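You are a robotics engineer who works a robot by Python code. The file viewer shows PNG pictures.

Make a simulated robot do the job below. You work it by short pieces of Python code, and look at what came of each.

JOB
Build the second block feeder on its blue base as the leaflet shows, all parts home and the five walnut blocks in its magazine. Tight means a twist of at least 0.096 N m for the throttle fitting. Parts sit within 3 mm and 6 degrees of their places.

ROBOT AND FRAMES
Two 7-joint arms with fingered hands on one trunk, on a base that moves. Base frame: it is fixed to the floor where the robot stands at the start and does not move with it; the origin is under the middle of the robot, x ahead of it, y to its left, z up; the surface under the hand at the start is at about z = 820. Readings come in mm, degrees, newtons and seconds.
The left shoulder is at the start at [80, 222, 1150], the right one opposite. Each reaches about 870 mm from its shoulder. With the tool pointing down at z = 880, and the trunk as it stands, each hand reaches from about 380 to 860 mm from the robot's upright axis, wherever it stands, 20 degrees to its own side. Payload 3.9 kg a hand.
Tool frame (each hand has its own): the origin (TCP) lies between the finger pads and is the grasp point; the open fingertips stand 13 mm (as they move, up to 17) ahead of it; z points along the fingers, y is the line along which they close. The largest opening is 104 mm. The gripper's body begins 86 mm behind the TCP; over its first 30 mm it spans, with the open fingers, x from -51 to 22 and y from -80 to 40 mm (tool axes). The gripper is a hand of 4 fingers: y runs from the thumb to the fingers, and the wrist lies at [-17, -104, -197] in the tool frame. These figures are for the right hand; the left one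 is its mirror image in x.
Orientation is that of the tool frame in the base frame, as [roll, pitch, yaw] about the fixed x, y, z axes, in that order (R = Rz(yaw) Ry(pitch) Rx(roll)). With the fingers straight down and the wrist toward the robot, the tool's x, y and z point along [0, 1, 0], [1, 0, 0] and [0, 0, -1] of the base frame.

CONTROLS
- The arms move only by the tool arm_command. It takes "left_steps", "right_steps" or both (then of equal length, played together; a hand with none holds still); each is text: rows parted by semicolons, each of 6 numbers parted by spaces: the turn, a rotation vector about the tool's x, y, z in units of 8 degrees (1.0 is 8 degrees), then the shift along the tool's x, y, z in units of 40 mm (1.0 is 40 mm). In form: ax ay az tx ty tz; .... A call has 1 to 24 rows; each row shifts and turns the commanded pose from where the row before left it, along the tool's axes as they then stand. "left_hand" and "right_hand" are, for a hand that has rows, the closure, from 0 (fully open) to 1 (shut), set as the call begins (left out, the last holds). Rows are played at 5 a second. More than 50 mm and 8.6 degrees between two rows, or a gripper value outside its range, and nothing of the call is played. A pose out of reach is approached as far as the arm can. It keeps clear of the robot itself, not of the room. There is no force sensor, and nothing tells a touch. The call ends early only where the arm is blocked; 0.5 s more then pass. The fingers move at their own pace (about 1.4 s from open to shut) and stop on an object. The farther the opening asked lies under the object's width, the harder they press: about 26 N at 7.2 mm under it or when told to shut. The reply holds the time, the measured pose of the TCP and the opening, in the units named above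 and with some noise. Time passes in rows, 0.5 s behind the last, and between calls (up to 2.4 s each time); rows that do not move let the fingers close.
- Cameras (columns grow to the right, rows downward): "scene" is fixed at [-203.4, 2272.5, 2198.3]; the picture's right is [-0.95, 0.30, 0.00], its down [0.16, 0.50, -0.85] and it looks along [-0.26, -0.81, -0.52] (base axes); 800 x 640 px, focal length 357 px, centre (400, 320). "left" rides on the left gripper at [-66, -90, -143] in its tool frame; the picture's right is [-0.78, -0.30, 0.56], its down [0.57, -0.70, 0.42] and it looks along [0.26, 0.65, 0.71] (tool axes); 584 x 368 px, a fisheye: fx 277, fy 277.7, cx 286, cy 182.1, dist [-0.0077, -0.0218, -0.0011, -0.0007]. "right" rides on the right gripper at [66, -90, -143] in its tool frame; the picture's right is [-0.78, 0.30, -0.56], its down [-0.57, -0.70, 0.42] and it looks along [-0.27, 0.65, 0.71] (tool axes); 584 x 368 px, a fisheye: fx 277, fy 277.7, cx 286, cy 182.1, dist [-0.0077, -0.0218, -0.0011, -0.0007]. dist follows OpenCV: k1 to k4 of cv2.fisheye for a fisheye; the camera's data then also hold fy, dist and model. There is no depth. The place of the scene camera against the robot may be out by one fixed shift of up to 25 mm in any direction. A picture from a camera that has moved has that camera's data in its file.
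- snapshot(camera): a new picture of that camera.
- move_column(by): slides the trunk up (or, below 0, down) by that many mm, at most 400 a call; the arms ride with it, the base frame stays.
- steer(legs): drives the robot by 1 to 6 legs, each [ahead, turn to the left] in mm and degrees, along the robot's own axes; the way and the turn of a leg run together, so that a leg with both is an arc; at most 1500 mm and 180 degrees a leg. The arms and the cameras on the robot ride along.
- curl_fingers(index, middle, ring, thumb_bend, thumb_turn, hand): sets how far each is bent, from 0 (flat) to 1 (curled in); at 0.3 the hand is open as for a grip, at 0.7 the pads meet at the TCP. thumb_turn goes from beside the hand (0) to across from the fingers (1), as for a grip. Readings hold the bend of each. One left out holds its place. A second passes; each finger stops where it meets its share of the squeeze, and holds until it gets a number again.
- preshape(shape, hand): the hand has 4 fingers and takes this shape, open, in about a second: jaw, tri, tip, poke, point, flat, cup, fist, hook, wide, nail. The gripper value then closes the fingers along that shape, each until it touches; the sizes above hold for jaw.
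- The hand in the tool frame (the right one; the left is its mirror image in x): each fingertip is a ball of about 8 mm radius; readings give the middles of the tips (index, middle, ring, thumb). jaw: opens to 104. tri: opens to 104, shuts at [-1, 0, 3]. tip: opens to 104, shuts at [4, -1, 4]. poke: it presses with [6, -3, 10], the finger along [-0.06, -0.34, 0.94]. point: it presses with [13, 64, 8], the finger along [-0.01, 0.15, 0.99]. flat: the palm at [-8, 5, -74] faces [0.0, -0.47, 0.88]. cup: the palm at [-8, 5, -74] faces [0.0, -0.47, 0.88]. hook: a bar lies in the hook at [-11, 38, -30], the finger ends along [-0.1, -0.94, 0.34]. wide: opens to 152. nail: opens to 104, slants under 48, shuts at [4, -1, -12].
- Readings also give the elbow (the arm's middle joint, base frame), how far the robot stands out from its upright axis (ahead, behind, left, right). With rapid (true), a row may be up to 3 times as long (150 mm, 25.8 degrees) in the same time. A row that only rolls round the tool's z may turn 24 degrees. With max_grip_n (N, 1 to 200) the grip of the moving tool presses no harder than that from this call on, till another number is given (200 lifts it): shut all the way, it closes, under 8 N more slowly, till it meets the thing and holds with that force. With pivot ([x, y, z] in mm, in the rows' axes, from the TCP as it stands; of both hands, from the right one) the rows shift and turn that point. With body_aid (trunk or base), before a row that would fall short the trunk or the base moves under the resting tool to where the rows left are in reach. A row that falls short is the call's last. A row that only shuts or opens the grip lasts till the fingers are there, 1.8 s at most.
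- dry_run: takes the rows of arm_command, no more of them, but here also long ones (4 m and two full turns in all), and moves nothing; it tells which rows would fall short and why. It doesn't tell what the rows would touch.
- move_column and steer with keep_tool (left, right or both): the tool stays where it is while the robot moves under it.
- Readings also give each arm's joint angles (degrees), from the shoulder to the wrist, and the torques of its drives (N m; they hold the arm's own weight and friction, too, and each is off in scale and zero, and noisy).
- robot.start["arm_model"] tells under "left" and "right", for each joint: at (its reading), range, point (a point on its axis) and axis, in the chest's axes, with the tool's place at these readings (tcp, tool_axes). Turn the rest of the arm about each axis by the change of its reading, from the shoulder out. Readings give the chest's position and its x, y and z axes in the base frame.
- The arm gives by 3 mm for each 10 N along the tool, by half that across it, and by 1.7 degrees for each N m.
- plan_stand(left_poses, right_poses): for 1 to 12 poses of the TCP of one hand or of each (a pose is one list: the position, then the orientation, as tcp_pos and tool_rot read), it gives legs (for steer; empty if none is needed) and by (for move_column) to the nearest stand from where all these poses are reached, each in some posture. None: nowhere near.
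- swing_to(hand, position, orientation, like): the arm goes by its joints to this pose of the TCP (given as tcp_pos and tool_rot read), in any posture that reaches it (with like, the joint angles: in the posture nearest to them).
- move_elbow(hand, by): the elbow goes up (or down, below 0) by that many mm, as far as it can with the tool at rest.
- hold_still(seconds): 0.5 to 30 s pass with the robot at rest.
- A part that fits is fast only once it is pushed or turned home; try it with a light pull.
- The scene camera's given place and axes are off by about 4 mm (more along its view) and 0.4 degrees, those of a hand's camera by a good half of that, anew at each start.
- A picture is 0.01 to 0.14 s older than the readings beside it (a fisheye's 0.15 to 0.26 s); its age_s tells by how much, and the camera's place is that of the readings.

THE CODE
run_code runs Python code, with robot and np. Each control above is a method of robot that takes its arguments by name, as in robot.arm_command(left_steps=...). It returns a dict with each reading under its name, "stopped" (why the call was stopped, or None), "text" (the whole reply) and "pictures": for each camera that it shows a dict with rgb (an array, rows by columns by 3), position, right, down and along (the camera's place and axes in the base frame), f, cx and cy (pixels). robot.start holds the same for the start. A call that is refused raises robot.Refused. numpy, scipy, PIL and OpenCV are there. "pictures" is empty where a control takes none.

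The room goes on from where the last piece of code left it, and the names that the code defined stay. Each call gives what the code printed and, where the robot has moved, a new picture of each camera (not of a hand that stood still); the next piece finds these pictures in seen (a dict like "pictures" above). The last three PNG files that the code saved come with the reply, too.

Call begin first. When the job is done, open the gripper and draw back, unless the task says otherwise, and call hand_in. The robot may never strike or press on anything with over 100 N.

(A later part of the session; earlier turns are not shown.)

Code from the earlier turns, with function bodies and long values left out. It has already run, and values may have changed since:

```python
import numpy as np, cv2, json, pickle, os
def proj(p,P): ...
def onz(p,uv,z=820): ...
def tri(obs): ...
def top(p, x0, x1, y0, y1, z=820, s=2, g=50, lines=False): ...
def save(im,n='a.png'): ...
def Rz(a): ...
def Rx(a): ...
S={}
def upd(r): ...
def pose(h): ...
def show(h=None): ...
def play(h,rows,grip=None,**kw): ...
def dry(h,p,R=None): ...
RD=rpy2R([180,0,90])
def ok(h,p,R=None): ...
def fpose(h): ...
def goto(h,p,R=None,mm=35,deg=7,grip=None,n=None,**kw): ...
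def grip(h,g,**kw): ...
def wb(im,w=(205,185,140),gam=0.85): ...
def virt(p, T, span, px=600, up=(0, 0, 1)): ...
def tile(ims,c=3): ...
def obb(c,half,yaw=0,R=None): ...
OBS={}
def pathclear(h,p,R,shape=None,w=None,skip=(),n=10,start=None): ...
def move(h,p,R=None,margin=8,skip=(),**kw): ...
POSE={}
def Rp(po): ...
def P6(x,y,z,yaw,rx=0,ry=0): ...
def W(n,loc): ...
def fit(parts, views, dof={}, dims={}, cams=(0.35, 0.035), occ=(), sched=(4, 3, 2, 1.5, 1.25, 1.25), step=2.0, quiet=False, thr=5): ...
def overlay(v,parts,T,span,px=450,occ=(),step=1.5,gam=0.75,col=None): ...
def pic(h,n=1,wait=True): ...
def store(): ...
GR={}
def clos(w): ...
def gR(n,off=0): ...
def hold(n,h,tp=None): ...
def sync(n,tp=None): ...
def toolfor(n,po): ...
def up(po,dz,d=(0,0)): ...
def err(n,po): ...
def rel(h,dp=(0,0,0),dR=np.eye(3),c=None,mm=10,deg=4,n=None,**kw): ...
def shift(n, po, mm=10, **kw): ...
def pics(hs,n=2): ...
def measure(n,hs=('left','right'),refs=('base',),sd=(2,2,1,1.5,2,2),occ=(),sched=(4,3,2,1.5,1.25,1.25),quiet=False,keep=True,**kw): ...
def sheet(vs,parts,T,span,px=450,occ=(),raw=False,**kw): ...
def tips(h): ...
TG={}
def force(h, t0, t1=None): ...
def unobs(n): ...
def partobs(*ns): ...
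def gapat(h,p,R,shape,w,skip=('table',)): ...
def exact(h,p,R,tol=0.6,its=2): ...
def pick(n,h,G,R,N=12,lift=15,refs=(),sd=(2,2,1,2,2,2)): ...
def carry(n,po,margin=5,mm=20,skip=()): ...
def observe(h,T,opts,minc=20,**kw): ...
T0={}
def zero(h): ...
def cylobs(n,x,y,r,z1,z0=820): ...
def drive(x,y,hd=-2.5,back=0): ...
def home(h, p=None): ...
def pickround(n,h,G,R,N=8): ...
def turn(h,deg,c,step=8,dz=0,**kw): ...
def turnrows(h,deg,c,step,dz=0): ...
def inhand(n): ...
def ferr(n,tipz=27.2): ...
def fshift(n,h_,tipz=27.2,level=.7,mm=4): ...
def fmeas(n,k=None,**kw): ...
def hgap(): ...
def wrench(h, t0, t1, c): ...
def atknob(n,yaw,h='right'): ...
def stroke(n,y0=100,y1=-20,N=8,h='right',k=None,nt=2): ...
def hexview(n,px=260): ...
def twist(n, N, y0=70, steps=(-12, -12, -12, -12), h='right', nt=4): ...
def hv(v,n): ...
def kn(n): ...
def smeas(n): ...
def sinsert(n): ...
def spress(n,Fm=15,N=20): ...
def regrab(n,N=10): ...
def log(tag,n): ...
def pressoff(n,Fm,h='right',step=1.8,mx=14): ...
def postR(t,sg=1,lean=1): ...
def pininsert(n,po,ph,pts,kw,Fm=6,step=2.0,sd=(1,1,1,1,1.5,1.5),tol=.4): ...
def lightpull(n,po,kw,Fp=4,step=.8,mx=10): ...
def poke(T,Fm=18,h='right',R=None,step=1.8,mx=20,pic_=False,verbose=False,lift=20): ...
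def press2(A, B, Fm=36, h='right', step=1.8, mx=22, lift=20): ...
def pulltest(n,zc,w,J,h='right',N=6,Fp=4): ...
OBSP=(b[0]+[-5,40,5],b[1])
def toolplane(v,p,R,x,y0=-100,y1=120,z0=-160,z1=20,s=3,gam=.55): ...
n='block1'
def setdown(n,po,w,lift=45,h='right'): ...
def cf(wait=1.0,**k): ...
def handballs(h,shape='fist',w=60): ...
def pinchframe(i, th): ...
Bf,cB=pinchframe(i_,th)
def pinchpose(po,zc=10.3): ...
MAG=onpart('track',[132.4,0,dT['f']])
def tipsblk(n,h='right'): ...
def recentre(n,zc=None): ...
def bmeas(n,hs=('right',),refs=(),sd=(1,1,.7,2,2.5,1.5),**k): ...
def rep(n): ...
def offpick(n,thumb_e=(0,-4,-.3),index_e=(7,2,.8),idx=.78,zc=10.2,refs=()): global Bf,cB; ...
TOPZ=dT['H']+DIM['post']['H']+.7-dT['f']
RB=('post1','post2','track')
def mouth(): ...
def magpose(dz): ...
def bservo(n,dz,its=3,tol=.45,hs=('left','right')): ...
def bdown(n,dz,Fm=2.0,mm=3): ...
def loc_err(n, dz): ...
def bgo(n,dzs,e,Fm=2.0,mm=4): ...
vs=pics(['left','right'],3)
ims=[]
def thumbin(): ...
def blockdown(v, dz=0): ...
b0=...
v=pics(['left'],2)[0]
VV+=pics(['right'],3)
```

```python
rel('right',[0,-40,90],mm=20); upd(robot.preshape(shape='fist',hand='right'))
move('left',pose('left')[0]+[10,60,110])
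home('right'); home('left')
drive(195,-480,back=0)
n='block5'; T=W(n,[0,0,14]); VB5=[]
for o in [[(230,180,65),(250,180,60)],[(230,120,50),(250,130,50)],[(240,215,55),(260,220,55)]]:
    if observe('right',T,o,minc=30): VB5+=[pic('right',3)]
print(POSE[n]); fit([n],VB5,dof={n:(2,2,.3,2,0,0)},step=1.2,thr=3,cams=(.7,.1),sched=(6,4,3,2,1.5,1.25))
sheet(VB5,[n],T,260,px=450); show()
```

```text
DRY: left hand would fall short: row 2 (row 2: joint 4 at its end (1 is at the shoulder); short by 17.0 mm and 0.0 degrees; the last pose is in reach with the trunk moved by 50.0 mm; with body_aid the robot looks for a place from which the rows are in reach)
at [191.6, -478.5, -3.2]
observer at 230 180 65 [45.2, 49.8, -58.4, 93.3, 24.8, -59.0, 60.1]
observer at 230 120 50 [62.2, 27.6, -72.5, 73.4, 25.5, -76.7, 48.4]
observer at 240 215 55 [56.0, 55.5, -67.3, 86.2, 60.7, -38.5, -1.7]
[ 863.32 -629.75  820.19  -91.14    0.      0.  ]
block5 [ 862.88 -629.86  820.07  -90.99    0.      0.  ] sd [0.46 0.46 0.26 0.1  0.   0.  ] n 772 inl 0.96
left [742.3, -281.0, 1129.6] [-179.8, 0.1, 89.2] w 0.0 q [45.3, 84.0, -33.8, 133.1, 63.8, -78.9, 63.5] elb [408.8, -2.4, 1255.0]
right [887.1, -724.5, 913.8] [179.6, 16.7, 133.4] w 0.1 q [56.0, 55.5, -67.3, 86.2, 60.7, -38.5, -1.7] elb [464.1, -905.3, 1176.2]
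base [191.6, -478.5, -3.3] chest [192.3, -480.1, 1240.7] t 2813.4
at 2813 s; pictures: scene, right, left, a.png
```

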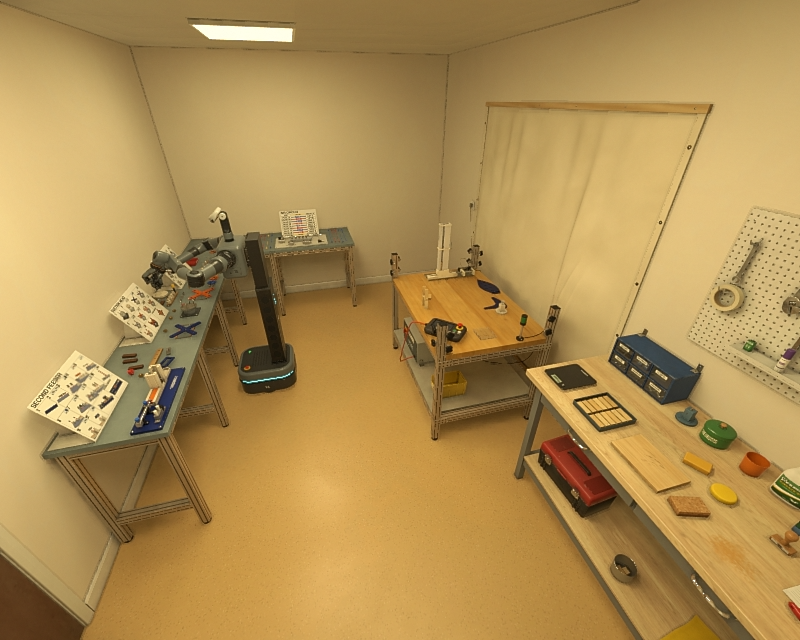

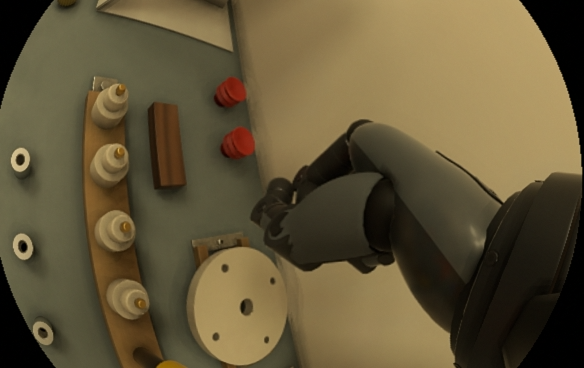

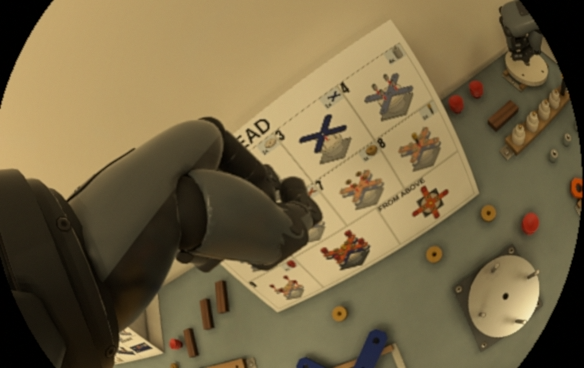

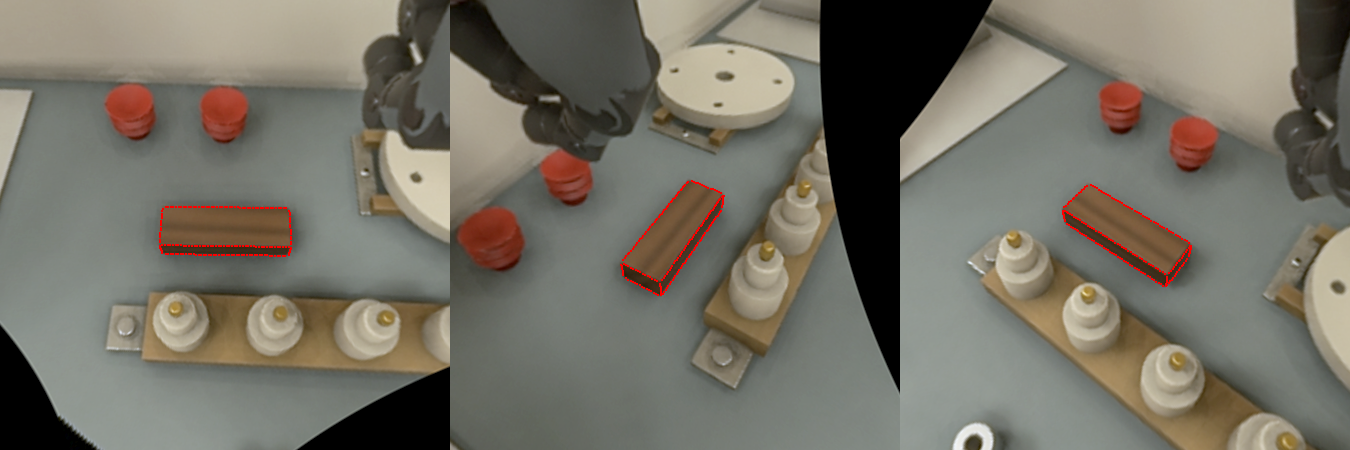

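```python
q=[virt(v,T,260,450) for v in VB5]
for o in [[(q[0],(176,309)),(q[1],(318,251)),(q[2],(114,238))],[(q[0],(280,313)),(q[1],(355,189)),(q[2],(188,293))]]:
    X,r=tri(o); print(X,r)
for o in [[(q[0],(130,103)),(q[1],(40,233)),(q[2],(220,97))],[(q[0],(225,105)),(q[1],(116,168)),(q[2],(293,133))]]:
    print(tri(o))
print(onz(q[0],[[150,294],[440,303],[143,360]],834.5))
```

```text
[ 805.64 -608.61  872.02] [0.259996530871914, 1.221951255581226, 1.2182203551146749]
[ 803.61 -653.26  872.19] [0.33099031071471985, 1.4473252186114633, 1.4291142508028236]
(array([ 943.37, -568.98,  844.55]), [1.625002295387826, 2.210398092862283, 0.825103489225264])
(array([ 940.47, -629.25,  845.67]), [2.17221942024469, 2.0250522738482504, 1.1510904194948384])
[[ 822.37 -589.89  834.5 ]
 [ 817.11 -743.5   834.5 ]
 [ 788.83 -588.97  834.5 ]]
at 2813 s; pictures: none, as the robot has not moved
```

```python
OBS['rack2']=obb([802,-715,827],[18,145,8],-2)
for i,(x,y) in enumerate([(805.6,-608.6),(803.6,-653.3),(801.6,-698),(799.6,-742.7)]):
    cylobs('hold#%d'%i,x,y,15,858); cylobs('hold#t%d'%i,x,y,10,868); cylobs('hold#s%d'%i,x,y,4,876)
partobs(n)
R=gR(n,0); G=W(n,[0,0,9.8])-R@[0,0,3.5]
print(gapat('right',G,R,'tri',35,skip=(n,'table')))
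move('right',[870,-690,980],Rz(20)@RD)
move('right',G+[0,0,110],R)
upd(robot.preshape(shape='tri',hand='right')); grip('right',clos(35),max_grip_n=12); upd(robot.hold_still(seconds=1.5))
move('right',G+[0,0,55],R,mm=15)
vs=measure(n,['right'],refs=(),sd=(1.5,1.5,.1,1,0,0),thr=3,step=1.2,cams=None)
R=gR(n,0); G=W(n,[0,0,9.8])-R@[0,0,3.5]; c=pathclear('right',G,R,skip=(n,'table')); print(c)
assert c[0]>5
goto('right',G+[0,0,15],R,mm=10)
vs=pick(n,'right',G,R,N=12,lift=20,refs=(),sd=(1,1.5,.7,2,2,1))
rel('right',[0,0,100],mm=12); tips('right')
sheet(vs,[n],W(n,[0,0,7]),150,px=450,raw=True)
```

```text
(4.0, 'rack2')
block5 [ 862.55 -630.18  820.07  -91.11    0.      0.  ] leaf [0]
(3.9, 'rack2')
Traceback (most recent call last):
  File "code223", line 13, in <module>
    assert c[0]>5
           ^^^^^^
AssertionError
at 2822 s; pictures: scene, right
```

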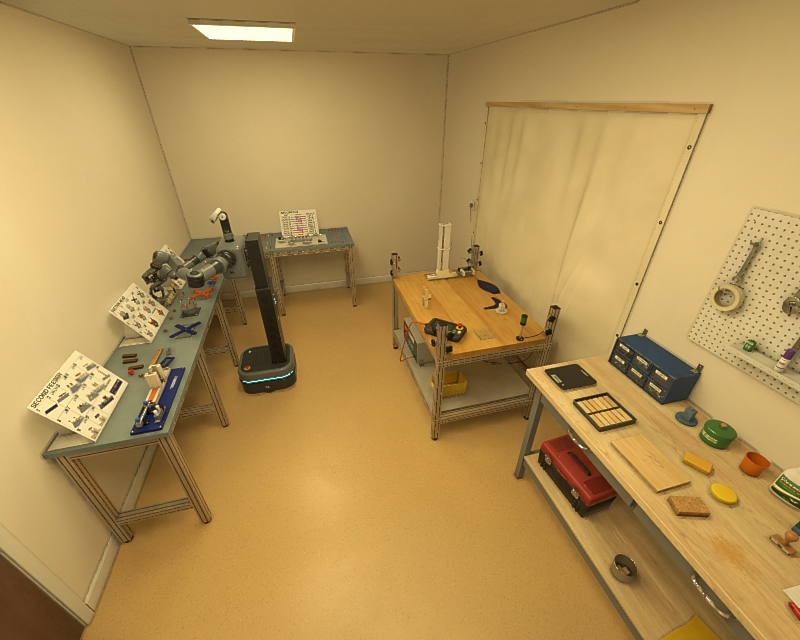

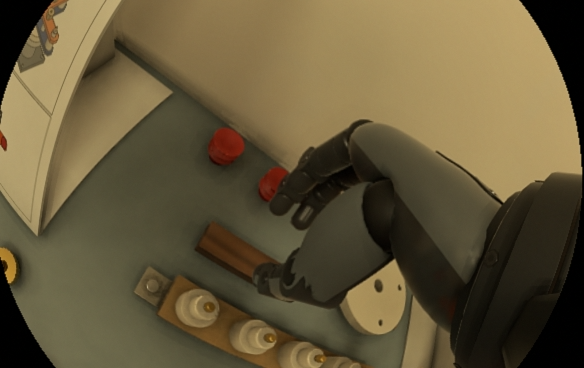

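```python
G=W(n,[0,1.5,10.0])-R@[0,0,3.5]; c=pathclear('right',G,R,skip=(n,'table')); print(c,gapat('right',G,R,'tri',35,skip=('table',)))
assert c[0]>5
goto('right',G+[0,0,15],R,mm=10)
vs=pick(n,'right',G,R,N=12,lift=20,refs=(),sd=(1,1.5,.7,2,2,1))
rel('right',[0,0,100],mm=12); tips('right')
sheet(vs,[n],W(n,[0,0,7]),150,px=450,raw=True)
```

```text
(5.4, 'rack2') (4.0, 'block5#0')
at [ 0.3   0.23 -0.38]
right w 19.4 [[8.0, 15.5, 3.7], [-10.9, 17.3, 4.0], [-30.1, -5.7, -61.6], [0.1, -20.1, 2.9]] [0.63, 0.63, 1.0, 0.62, 1.0]
block5 [ 863.23 -630.47  840.34  -90.26   -0.5    -0.6 ] leaf [0] in hand [ 0.59 -2.23 13.71]
right w 19.7 [[8.0, 15.5, 3.7], [-11.1, 17.4, 2.8], [-29.9, -3.9, -63.9], [0.0, -19.9, 2.5]] [0.63, 0.63, 1.0, 0.61, 1.0]
at 2831 s; pictures: scene, right, a.png
```

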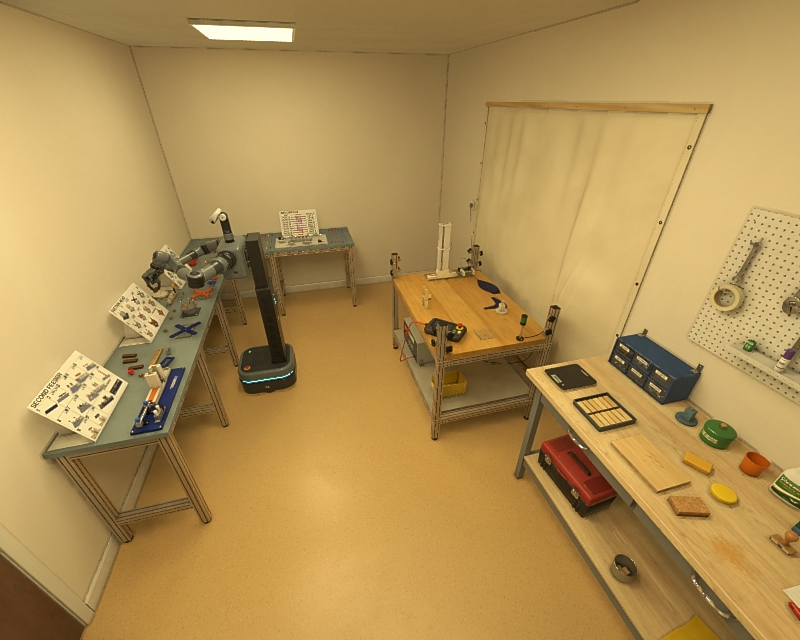

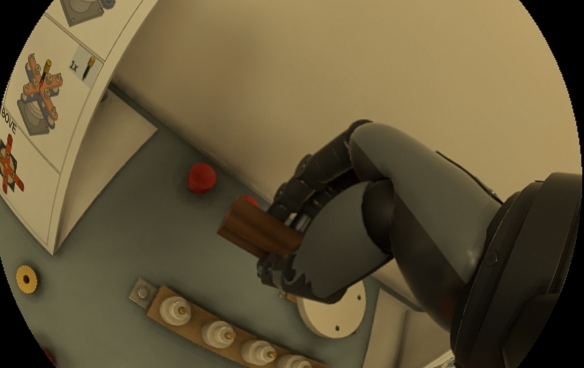

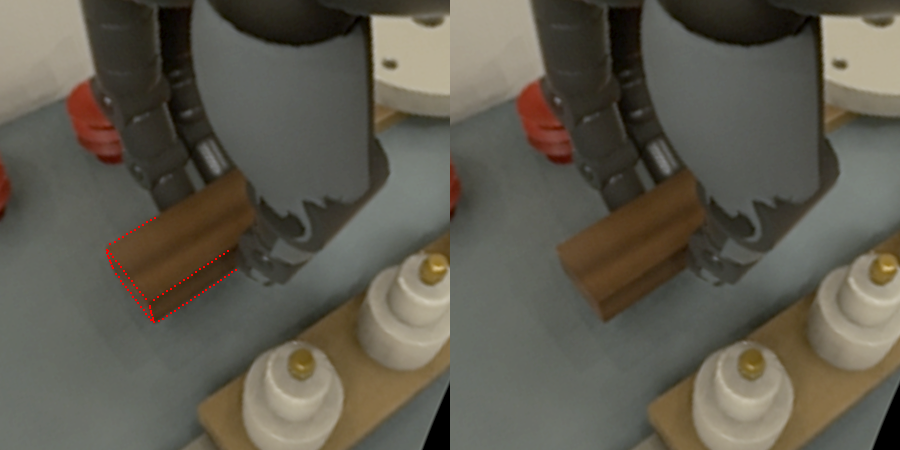

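```python
move('right',[730,-740,1130],Rz(-2)@RD,mm=25)
drive(195,330,back=50)
move('right',[620,-40,990],Rz(-2)@RD,mm=25)
vs=measure(n,['right'],refs=('weight','frame','rack'),sd=(1,1,.7,2,2,1),thr=3,step=1.2)
save(wb(top(vs[0],500,800,-120,160,820,2.6,20))); show()
```

```text
at [172.1, 332.4, -0.7]
block5 [618.66 -40.29 976.67 -90.49   0.99  -1.88] leaf [0] in hand [-0.32 -1.53 14.13]
left [712.0, 552.5, 1129.1] [-179.9, 0.0, 91.9] w 0.0 q [45.9, 83.5, -32.8, 132.8, 64.7, -80.2, 63.1] elb [374.6, 817.5, 1246.2]
right [618.8, -40.0, 990.2] [179.9, 0.2, 88.1] w 17.4 q [24.3, 124.4, -56.4, 140.4, 39.6, -25.1, 78.4] elb [236.5, -149.0, 1377.9]
base [172.1, 332.4, -0.6] chest [172.9, 327.2, 1232.7] t 2848.8
at 2849 s; pictures: scene, right, left, a.png
```

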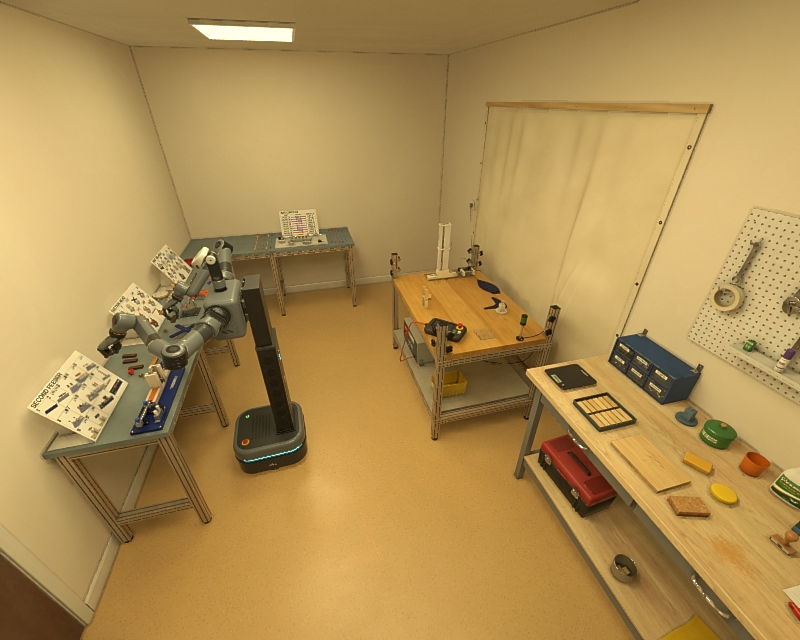

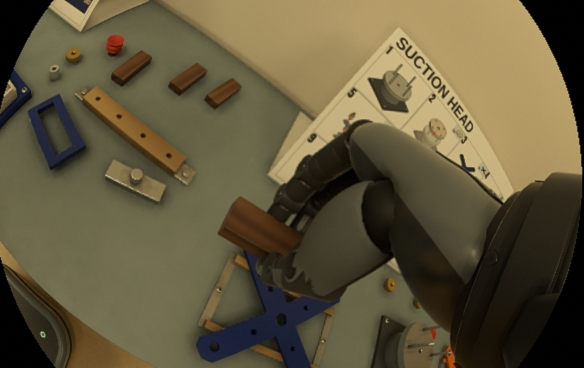

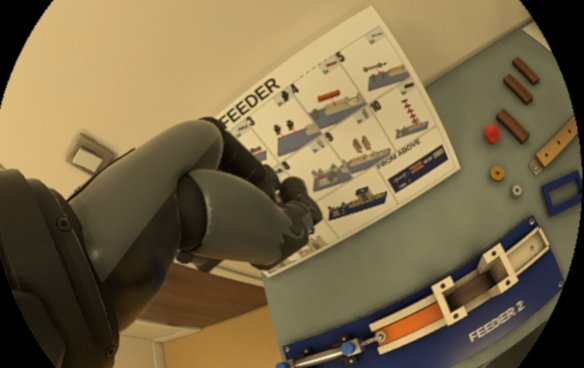

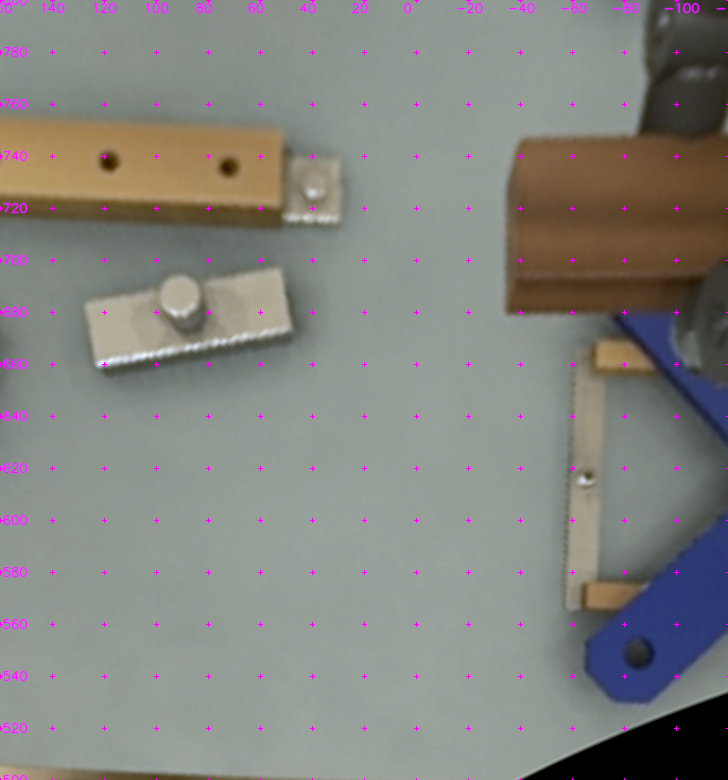

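```python
SP={'block5':P6(552,2,820.2,-92),'block4':P6(608,0,820.2,-92),'block3':P6(664,-3,820.2,-92)}
def laydown(n):
    po=SP[n]; carry(n,up(po,60),margin=8); carry(n,up(po,12),margin=4,mm=10)
    vs=measure(n,['right'],refs=('weight',),sd=(1,1,.5,2,1.5,1),thr=3,step=1.2)
    setdown(n,po,35,50); vs=measure(n,['right'],refs=('weight',),sd=(1.5,1.5,.1,2,0,0),thr=3,step=1.2); partobs(n); return vs
vs=laydown(n)
n='block4'; R=Rz(POSE[n][3]+90)@RD; G=W(n,[0,0,9.8])-R@[0,0,3.5]
move('right',[720,30,960],Rz(40)@RD)
print(dry('right',G,R).split('\n')[0],gapat('right',G,R,'tri',35,skip=(n,'table')))
save(overlay(vs[0],['block5','weight'],POSE['block5'][:3],200))
```

```text
block5 [553.7    2.12 832.63 -92.07  -0.13  -0.2 ] leaf [0] in hand [-0.41 -1.44 14.23]
set down [-1.21 -0.56  2.35]
block5 [552.89   1.74 820.21 -91.33   0.     0.  ] leaf [0]
right hand would fall short: row 6 (row 6: the arm is stretched; short by 37.0 mm and 7.0 degrees; no clear posture reaches the last pose from here; it does with the base 100.0 mm ahead and 0.0 to the left; with body_aid the robot looks for a place from which the rows are in reach) (-10.4, 'leaf2')
at 2862 s; pictures: scene, right, a.png
```

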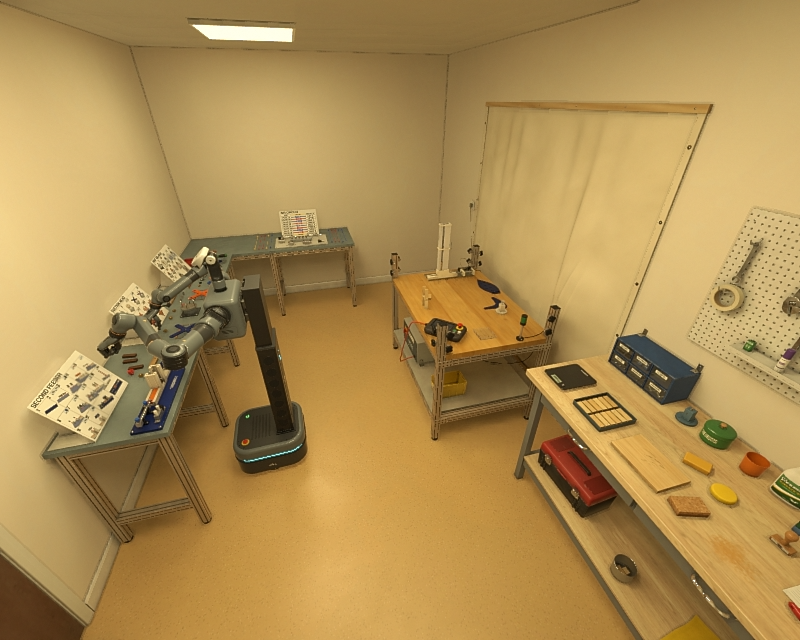

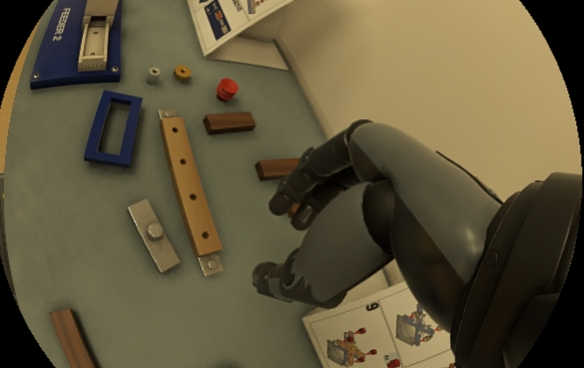

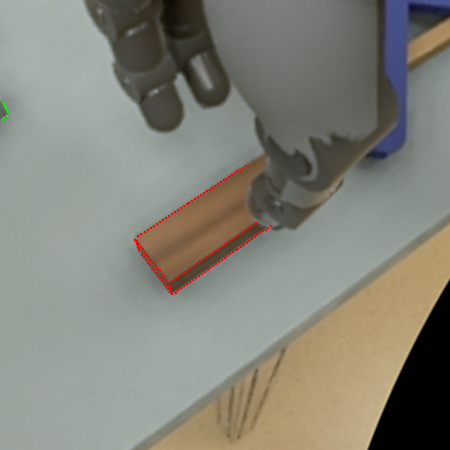

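```python
def endpose(n):
    yaw=POSE[n][3]; R=Rz(yaw-6.5)@RD; return W(n,[0,0,10.2])-R@[5.3,-1.5,2.8],R
def endpick(n):
    G,R=endpose(n); move('right',G+[-20,0,110],R)
    upd(robot.preshape(shape='tip',hand='right')); grip('right',clos(90),max_grip_n=10); upd(robot.hold_still(seconds=1.5)); tips('right')
    v1=pics(['right'],2); move('right',G+[0,0,45],R,mm=20); v2=pics(['right'],2)
    p0=POSE[n].copy(); fit([n,'rack'],v1+v2,dof={n:(1.5,1.5,.1,1.5,0,0)},step=1.2,thr=3,quiet=True); print(POSE[n]-p0); partobs(n)
    G,R=endpose(n); c=pathclear('right',G,R,skip=(n,'table')); print(c,gapat('right',G,R,'tip',90,skip=('table',))); assert c[0]>5 and ok('right',G,R)
    goto('right',G+[0,0,15],R,mm=12)
    vs=pick(n,'right',G,R,N=10,lift=10,refs=('rack',),sd=(1.5,1,.7,2,2,1.5)); print(tipsblk(n).ravel()); return vs
vs=endpick('block4')
sheet(vs,['block4','rack'],W('block4',[0,0,7]),150,px=450,raw=True)
```

```text
right w 89.9 [[12.1, 50.7, 4.2], [-10.9, -3.0, -46.0], [-29.9, -6.3, -53.9], [0.4, -53.5, 3.3]] [0.36, 0.93, 0.95, 0.35, 0.98]
[0.29 0.11 0.   0.04 0.   0.  ]
(35.0, 'block3#0') (6.4, 'block4#0')
at [-0.04 -0.2   0.26]
right w 71.9 [[11.4, 39.9, 4.4], [-10.8, -3.4, -56.4], [-30.3, -5.3, -62.9], [-1.0, -43.3, 3.3]] [0.44, 1.0, 1.0, 0.42, 0.99]
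block4 [892.66  67.28 829.75  -7.86   0.32   0.45] leaf [0] in hand [ 4.8  -1.69 13.21]
[ 41.8   1.7   8.7 -42.3  -0.1   9. ]
at 2876 s; pictures: scene, right, a.png
```

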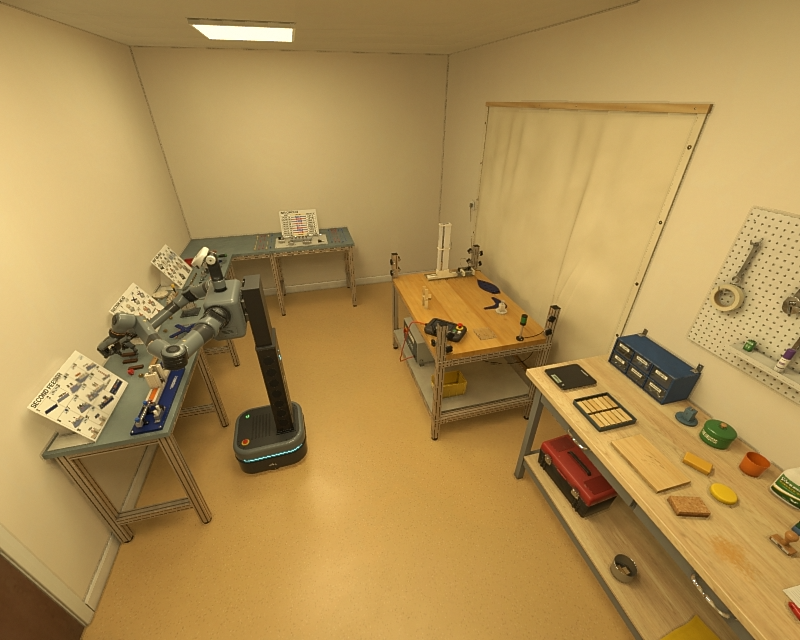

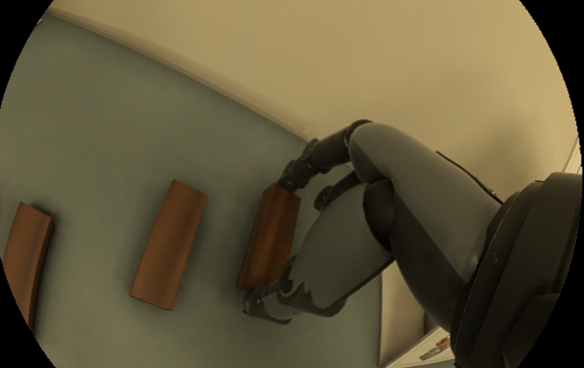

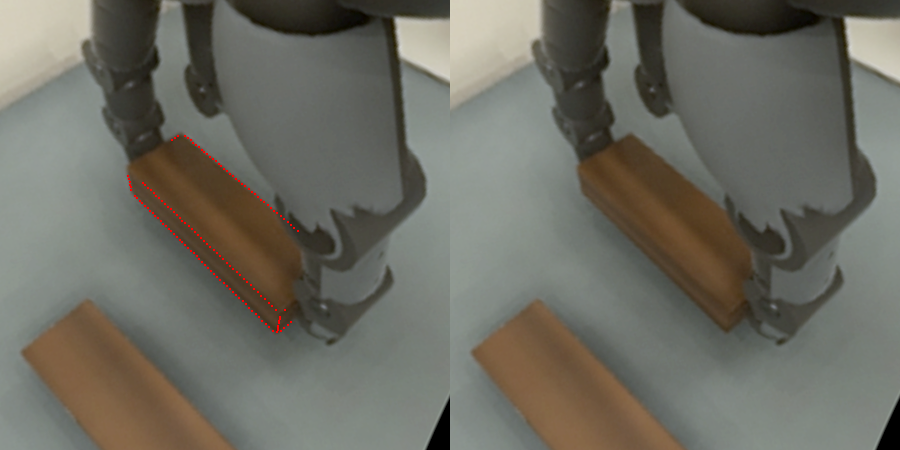

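```python
def endlay(n,po=P6(608,22,820.2,88)):
    rel('right',[0,0,70],mm=15); sync(n)
    carry(n,P6(700,40,915,40),margin=10); carry(n,up(po,60),margin=8); carry(n,up(po,12),margin=4,mm=10)
    vs=measure(n,['right'],refs=('weight',),sd=(1,1,.5,2,2,1),thr=3,step=1.2)
    p,R=toolfor(n,po); print(gapat('right',p,R,'tip',86,skip=('table',)))
    setdown(n,po,86,50); POSE[n][3]-=180; vs=measure(n,['right'],refs=('weight',),sd=(1.5,1.5,.1,2,0,0),thr=3,step=1.2); partobs(n); return vs
vs=endlay('block4'); save(overlay(vs[0],['block4','block5','weight'],POSE['block4'][:3],200)); store()
move('right',[680,80,1050],Rz(0)@RD); home('right'); home('left')
drive(97,433,back=60); show()
```

```text
block4 [607.74  23.49 832.69  87.43  -0.82   0.4 ] leaf [0] in hand [ 4.98 -1.8  13.18]
(16.5, 'cross')
set down [-0.5  -0.29  1.88]
block4 [608.68  21.33 820.21 -92.05   0.     0.  ] leaf [0]
at [96.3, 425.8, -1.0]
left [640.5, 653.1, 1129.7] [180.0, -0.1, 89.4] w 0.0 q [45.5, 85.0, -32.5, 132.1, 66.1, -77.8, 60.3] elb [295.7, 914.3, 1247.3]
right [630.9, 192.8, 1129.9] [-179.9, 0.0, 89.7] w 86.4 q [40.6, 76.3, -25.3, 131.3, 62.5, -84.7, 57.2] elb [292.2, -60.9, 1208.2]
base [96.3, 425.8, -1.0] chest [95.1, 427.5, 1231.0] t 2908.5
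at 2909 s; pictures: scene, right, left, a.png
```

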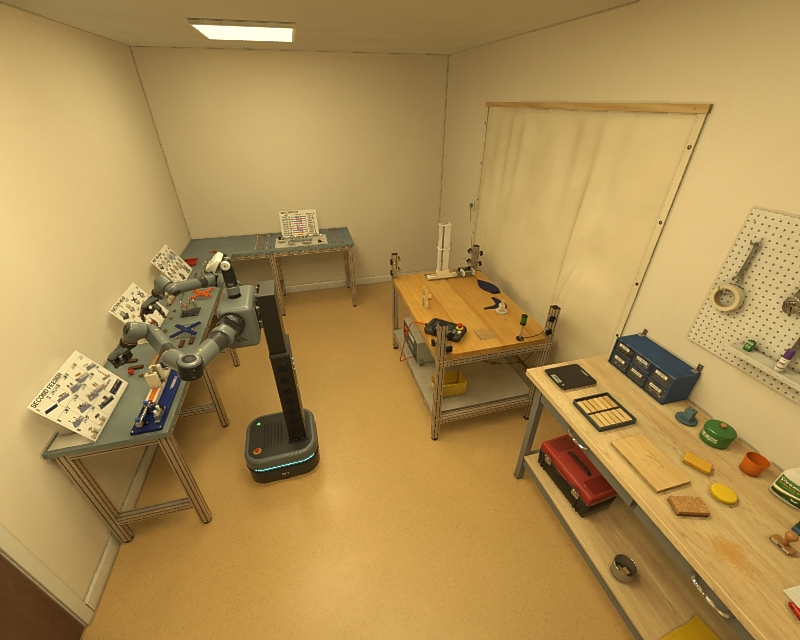

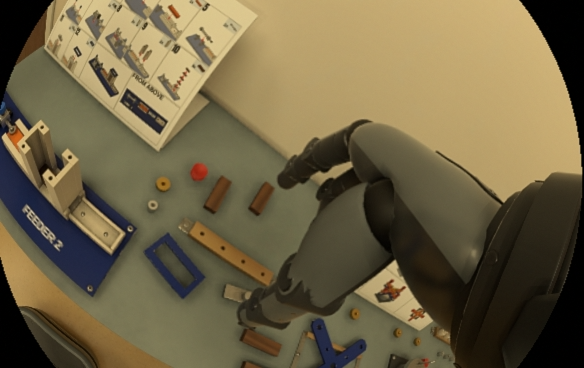

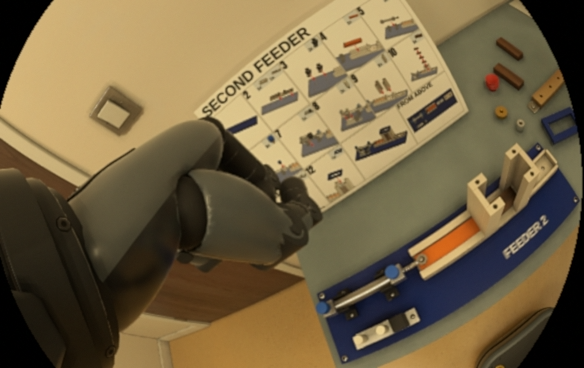

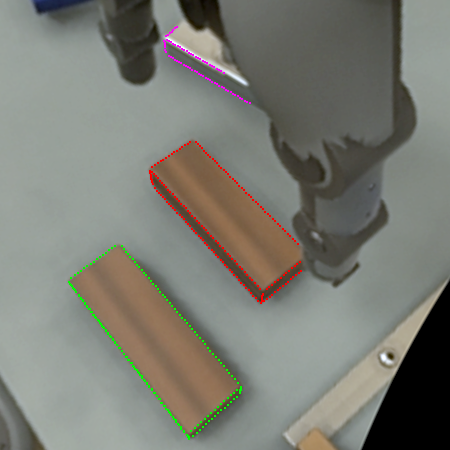

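```python
def offshape(turn=.89,w=40,idx=.60):
    upd(robot.preshape(shape='tip',hand='right')); grip('right',clos(w),max_grip_n=200); upd(robot.hold_still(seconds=1.5))
    upd(robot.curl_fingers(middle=0,ring=0,hand='right')); upd(robot.hold_still(seconds=4))
    grip_limit(14); cf(thumb_turn=.93,wait=.5); cf(thumb_turn=turn,wait=.5); cf(index=idx,wait=.5); tips('right')
def grip_limit(N): upd(robot.arm_command(right_steps='0 0 0 0 0 0',max_grip_n=N))
def prep(n):
    move('right',POSE[n][:3]+[0,-25,110],Rz(5)@RD); offshape()
    vs=measure(n,['right'],refs=('weight','frame'),sd=(2,2,.1,1.5,0,0),thr=3,step=1.2); partobs(n); return vs
def holdcheck(n):
    rel('right',[0,0,8],mm=4); sync(n)
    q=POSE[n].copy(); q[4:]=0; q[2]+=3; shift(n,q,mm=4); vs=bmeas(n,cams=None); rep(n)
    p,R=fpose('right'); rows=[]
    for d in ([0,0,14],[0,0,-14],[0,12,0],[0,-12,0]): rows+=[[0,0,0]+list(R.T@np.array(d,float)/40),[0]*6]
    play('right',rows); upd(robot.hold_still(seconds=3)); vs=bmeas(n,cams=None); rep(n); return vs
n='block4'; prep(n); print(S['right_shape'])
vs=offpick(n,zc=10.3); vs=holdcheck(n)
sheet(vs,[n],W(n,[0,0,7]),130,px=450,raw=True)
```

```text
{'thumb_turn': 0.93} index [8.9, 27.2, 4.3] thumb [8.5, -29.5, 2.4] [0.55, 0.0, 0.0, 0.4, 0.94]
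{'thumb_turn': 0.89} index [8.9, 27.2, 4.3] thumb [15.3, -30.3, 2.5] [0.55, 0.0, 0.0, 0.39, 0.9]
{'index': 0.6} index [8.6, 21.0, 4.0] thumb [15.3, -30.3, 2.5] [0.59, 0.0, 0.0, 0.39, 0.9]
right w 37.0 [[8.6, 21.0, 4.0], [-11.0, 106.9, -20.0], [-38.9, 97.6, -24.4], [15.3, -30.3, 2.5]] [0.59, 0.0, 0.0, 0.39, 0.9]
block4 [608.12  21.72 820.21 -92.05   0.     0.  ] leaf [0]
fingers
gap (10.8, 'block5#0') (-0.9, 'table')
[ -4.3  29.2   9.1  -1.1 -20.7  11.1] [-0.52  0.41  3.66]
{'index': 0.78} index [7.9, 11.7, 0.8] thumb [15.3, -30.3, 2.5] [0.7, 0.0, 0.0, 0.41, 0.9]
[ -4.1  21.8  10.2  -2.  -20.8  10. ] [-0.73  0.47  2.61]
[607.06  21.49 822.82 -92.63   1.24  -1.28] hand [ 10.28 -10.89  13.04] [-176.7    1.3 -166.6] tips [ -2.9  23.   10.   -0.3 -18.9  10.6]
[607.19  21.72 834.69 -92.24   1.17   1.  ] hand [ 10.37 -10.73  13.04] [-175.6    0.4 -166.9] tips [ -2.7  23.4  10.5  -0.3 -18.5  11.9]
[607.31  22.02 834.58 -91.77   1.08   1.37] hand [ 10.55 -10.99  13.11] [-175.7    0.  -167.4] tips [ -2.6  23.7  10.6  -0.5 -18.2  11.9]
at 2944 s; pictures: scene, right, a.png
```

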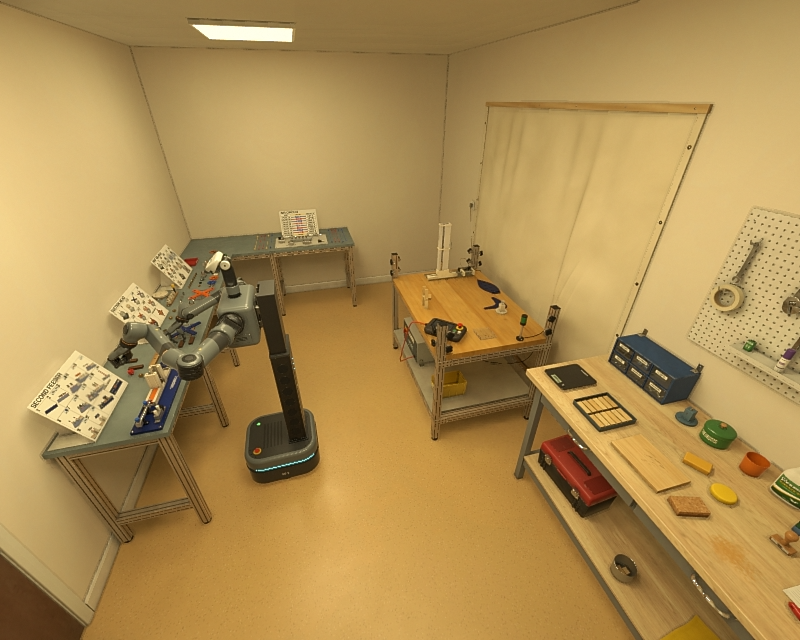

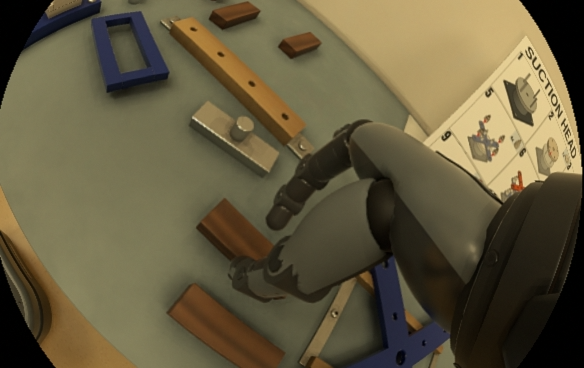

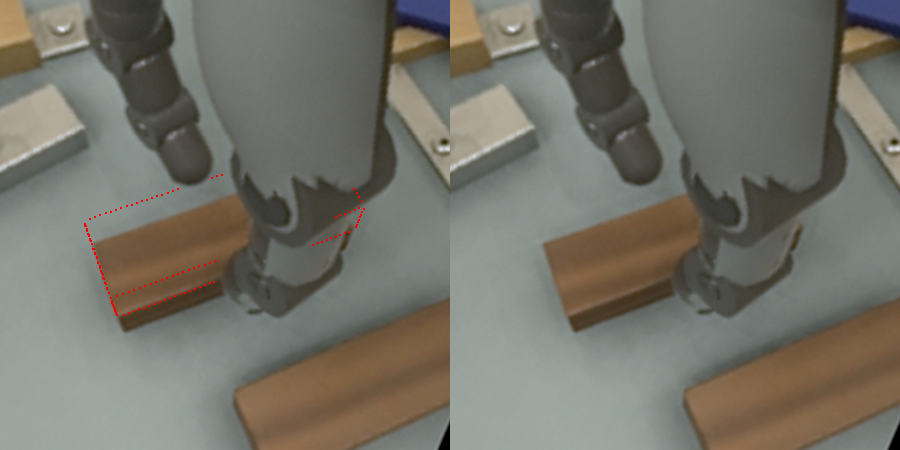

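```python
del GR[n]; cf(index=.61); rel('right',[0,-20,60],mm=12); POSE[n]=P6(608.1,21.7,820.2,-92)
vs=measure(n,['right'],refs=('weight','frame'),sd=(2,2,.1,1.5,0,0),thr=3,step=1.2); partobs(n)
def offpick(n,idx=.78,zc=10.3,refs=(),tilt=-1.0):
    global Bf,cB
    t=np.array(S['right_fingertips']); ie=np.array([7.3,t[3][1]+38,t[3][2]+38*np.tan(np.radians(tilt))]); Bf,cB=pinchframe(ie,t[3])
    R=Rp(POSE[n])@Bf.T; ey=Rp(POSE[n])[:,1]
    G=W(n,[0,-(12.35+8+1),zc])-R@t[3]
    print('gap',gapat('right',G,R,'fingers',0,skip=(n,'table')),gapat('right',G,R,'fingers',0,skip=(n,)))
    assert gapat('right',G,R,'fingers',0,skip=(n,'table'))[0]>3
    move('right',G+[0,0,45]-3*ey,R,margin=3); goto('right',G+[0,0,16]-3*ey,R,mm=12); exact('right',G+[0,0,16]-3*ey,R); zero('right')
    goto('right',G+[0,0,1]-3*ey,R,mm=4); goto('right',G+[0,0,.5],R,mm=2); F=force('right',T0['right']); print(tipsblk(n).ravel(),F)
    if F[2]>1.5: rel('right',[0,0,F[2]/1.7+.3],mm=1)
    for i in range(3):
        cf(index=idx,wait=1.0); t=np.array(S['right_fingertips']); d=np.linalg.norm(t[0]-t[3]); print('span %.1f'%d,tipsblk(n).ravel(),force('right',T0['right']))
        if d<40.3: break
    assert 34<d<40.3
    hold(n,'right'); recentre(n); unobs(n); rel('right',[0,0,6],mm=3)
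    vs=bmeas(n,cams=None); rep(n); return vs
vs=offpick(n); vs=holdcheck(n)
sheet(vs,[n],W(n,[0,0,7]),130,px=450,raw=True)
```

```text
{'index': 0.61} index [8.0, 18.8, 4.3] thumb [15.0, -29.6, 2.6] [0.61, 0.0, 0.0, 0.4, 0.9]
block4 [608.89  21.85 820.2  -92.16   0.     0.  ] leaf [0]
gap (11.3, 'block5#0') (-0.0, 'table')
[ -2.3  27.2   7.9   0.3 -21.7  10.3] [-0.3  -0.26  1.21]
{'index': 0.78} index [8.1, 10.9, 2.1] thumb [15.0, -29.6, 2.6] [0.7, 0.0, 0.0, 0.42, 0.9]
span 41.1 [ -1.2  19.4  10.4  -0.  -21.7  10.5] [ 0.18 -0.19  0.1 ]
{'index': 0.78} index [7.0, 1.2, -1.3] thumb [13.9, -34.4, 2.9] [0.74, 0.0, 0.0, 0.41, 0.9]
span 36.5 [  1.8  10.1  13.9   1.9 -26.2  10.3] [ 0.39 -0.33  0.11]
[602.63  19.95 827.43 -92.36  11.09  -0.39] hand [  9.9  -14.98  11.87] [-168.1    0.6 -168.5] tips [ -0.2  18.4   9.6   0.3 -18.6  13. ]
[602.5   19.35 838.63 -92.02   0.99  -0.36] hand [  9.72 -15.04  11.3 ] [-166.9    1.  -168.8] tips [ -0.5  18.7   8.6  -0.2 -18.3  12.8]
[601.47  18.68 839.8  -91.88   1.13  -0.53] hand [  9.7  -15.19  10.88] [-166.8    1.2 -168.9] tips [  0.2  18.6   7.8   0.5 -18.3  12.1]
at 2966 s; pictures: scene, right, a.png
```

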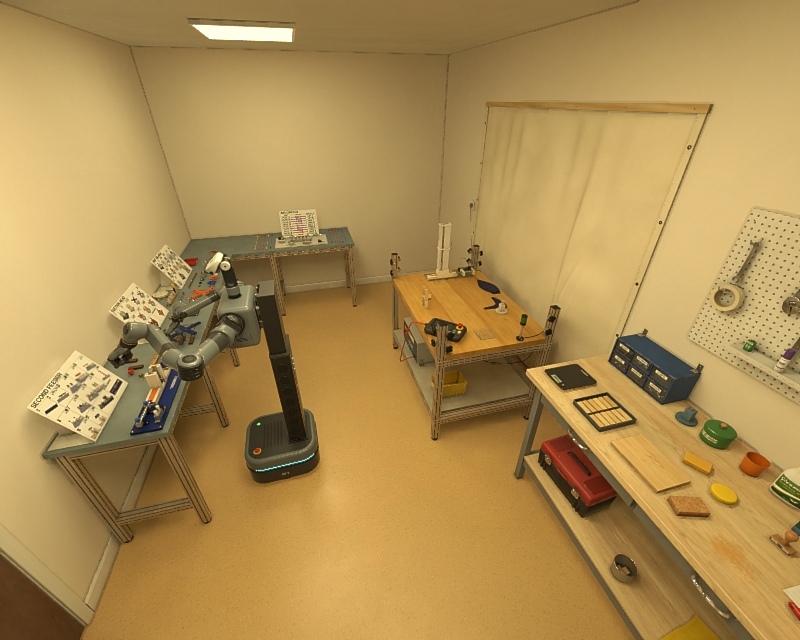

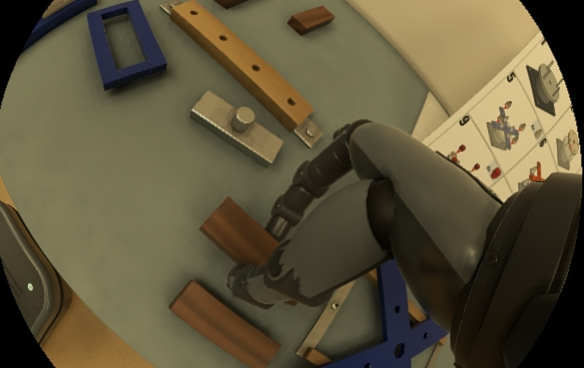

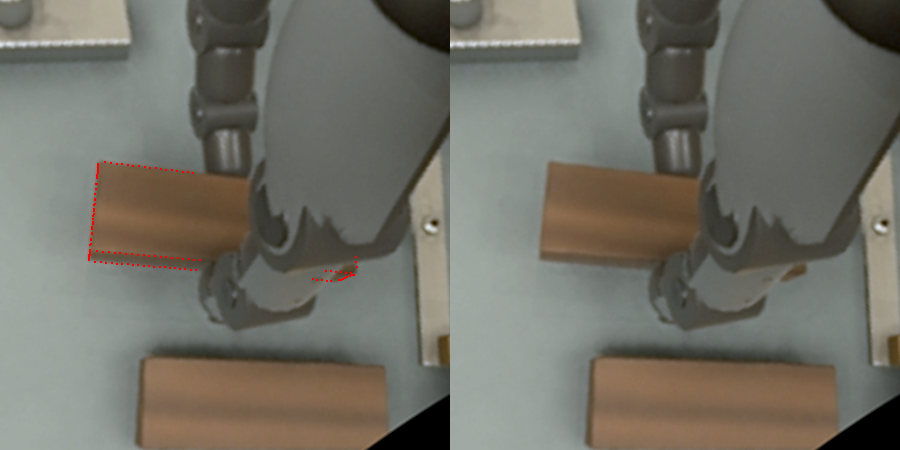

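```python
def overmag(n,obs=False):
    q=POSE[n].copy(); carry(n,up(q,70),margin=3,mm=15); carry(n,P6(615,200,985,-93),margin=15)
    carry(n,up(MAG,TOPZ+35),margin=10)
    if obs: move('left',OBSP[0]+[0,50,120],OBSP[1]); move('left',OBSP[0]+[-12,0,35],OBSP[1],mm=20)
    carry(n,up(MAG,TOPZ+9),margin=3,mm=10)
    vs=bmeas(n,('left','right'),RB,sd=(1.5,1.5,1,2,2.5,1.5)); print(err(n,MAG),hgap()); rep(n)
    vs=bservo(n,TOPZ+5,its=2); rep(n); return vs
def godown(n,zf,Fm=1.6):
    zero('right'); dzs=[TOPZ+1,TOPZ-2,TOPZ-6,TOPZ-14]; z=TOPZ-14
    while z-14>zf+8: z-=14; dzs.append(z)
    dzs=[d for d in dzs if d>zf+7]+[zf+6,zf+3,zf+1,zf-.5,zf-2]; last=None
    for k,dz in enumerate(dzs):
        e=err(n,magpose(dz)); t0=np.array(S['right_joint torques'])
        if dz==zf+6 or (k>3 and dz>zf+6): zero('right')
        rel('right',Rp(MAG)@np.r_[np.clip(-e[:2]*.6,-.7,.7),-e[2]],mm=4 if dz>zf+5 else 1.5)
        vs,e=loc_err(n,dz); F=force('right',T0['right']); print('%.0f'%dz,e,'F',F)
        if F[2]>Fm: break
    return vs,dz+e[2]
vs=overmag(n,obs=True); save(tile([overlay(v,[n,'post1','post2'],W(n,[0,0,0]),150,500) for v in vs],2),'b.png')
vs,zr=godown(n,15.0); print(zr)
sheet(vs,[n,'post1','post2','block1'],up(MAG,30)[:3],130,px=600,gam=.6)
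```

```text
[ -1.08   0.34 114.68   1.07  -0.9   -0.12] 81.8
[638.93 451.07 960.28 -92.47   0.94  -0.78] hand [  9.85 -15.03  10.79] [-165.6    2.  -168.6] tips [  0.6  18.6   7.8   1.1 -18.2  12.8]
111.17251067563868 [-0.27  0.77  0.08  0.2  -0.14 -0.65]
111.17251067563868 [-0.35 -0.03 -0.08  0.01 -0.17 -0.11]
[638.15 450.85 956.7  -92.45  -0.12  -0.05] hand [ 10.98 -15.08  10.81] [-165.8    1.9 -168.1] tips [  0.6  18.6   8.5   1.3 -18.3  13.3]
107 [-0.45  0.02 -0.43 -0.   -0.16 -0.12] F [0.09 0.2  0.07]
104 [-0.63  0.1   0.58 -0.   -0.15 -0.12] F [0.08 0.03 0.44]
100 [ 0.29  0.21 -0.35 -0.   -0.15 -0.12] F [ 0.01 -0.15  0.4 ]
92 [-0.3  -0.69 -0.06 -0.03 -0.15 -0.13] F [-0.02  0.01 -0.13]
78 [-0.73 -0.17  1.01 -0.03 -0.16 -0.11] F [ 0.15  0.32 -0.28]
64 [-0.38  0.14 -0.52 -0.01 -0.16 -0.12] F [ 0.11  0.29 -0.3 ]
50 [-0.58 -0.16 -0.08 -0.   -0.17 -0.11] F [ 0.38 -0.11 -0.47]
36 [-0.06 -0.07  0.16  0.01 -0.16 -0.12] F [ 0.42  0.48 -0.28]
21 [-0.58 -0.17  0.09  0.02 -0.18 -0.09] F [ 0.25 -0.14  0.18]
18 [-0.08 -0.28 -0.16  0.03 -0.19 -0.13] F [ 0.21 -0.25  0.25]
16 [-0.12  0.03  0.13  0.02 -0.19 -0.13] F [ 0.35 -0.12 -0.02]
14 [-0.29  0.3   0.68 -0.01 -0.17 -0.11] F [ 0.49 -0.5   2.17]
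15.183639618327655
at 3004 s; pictures: scene, right, left, b.png, a.png
```

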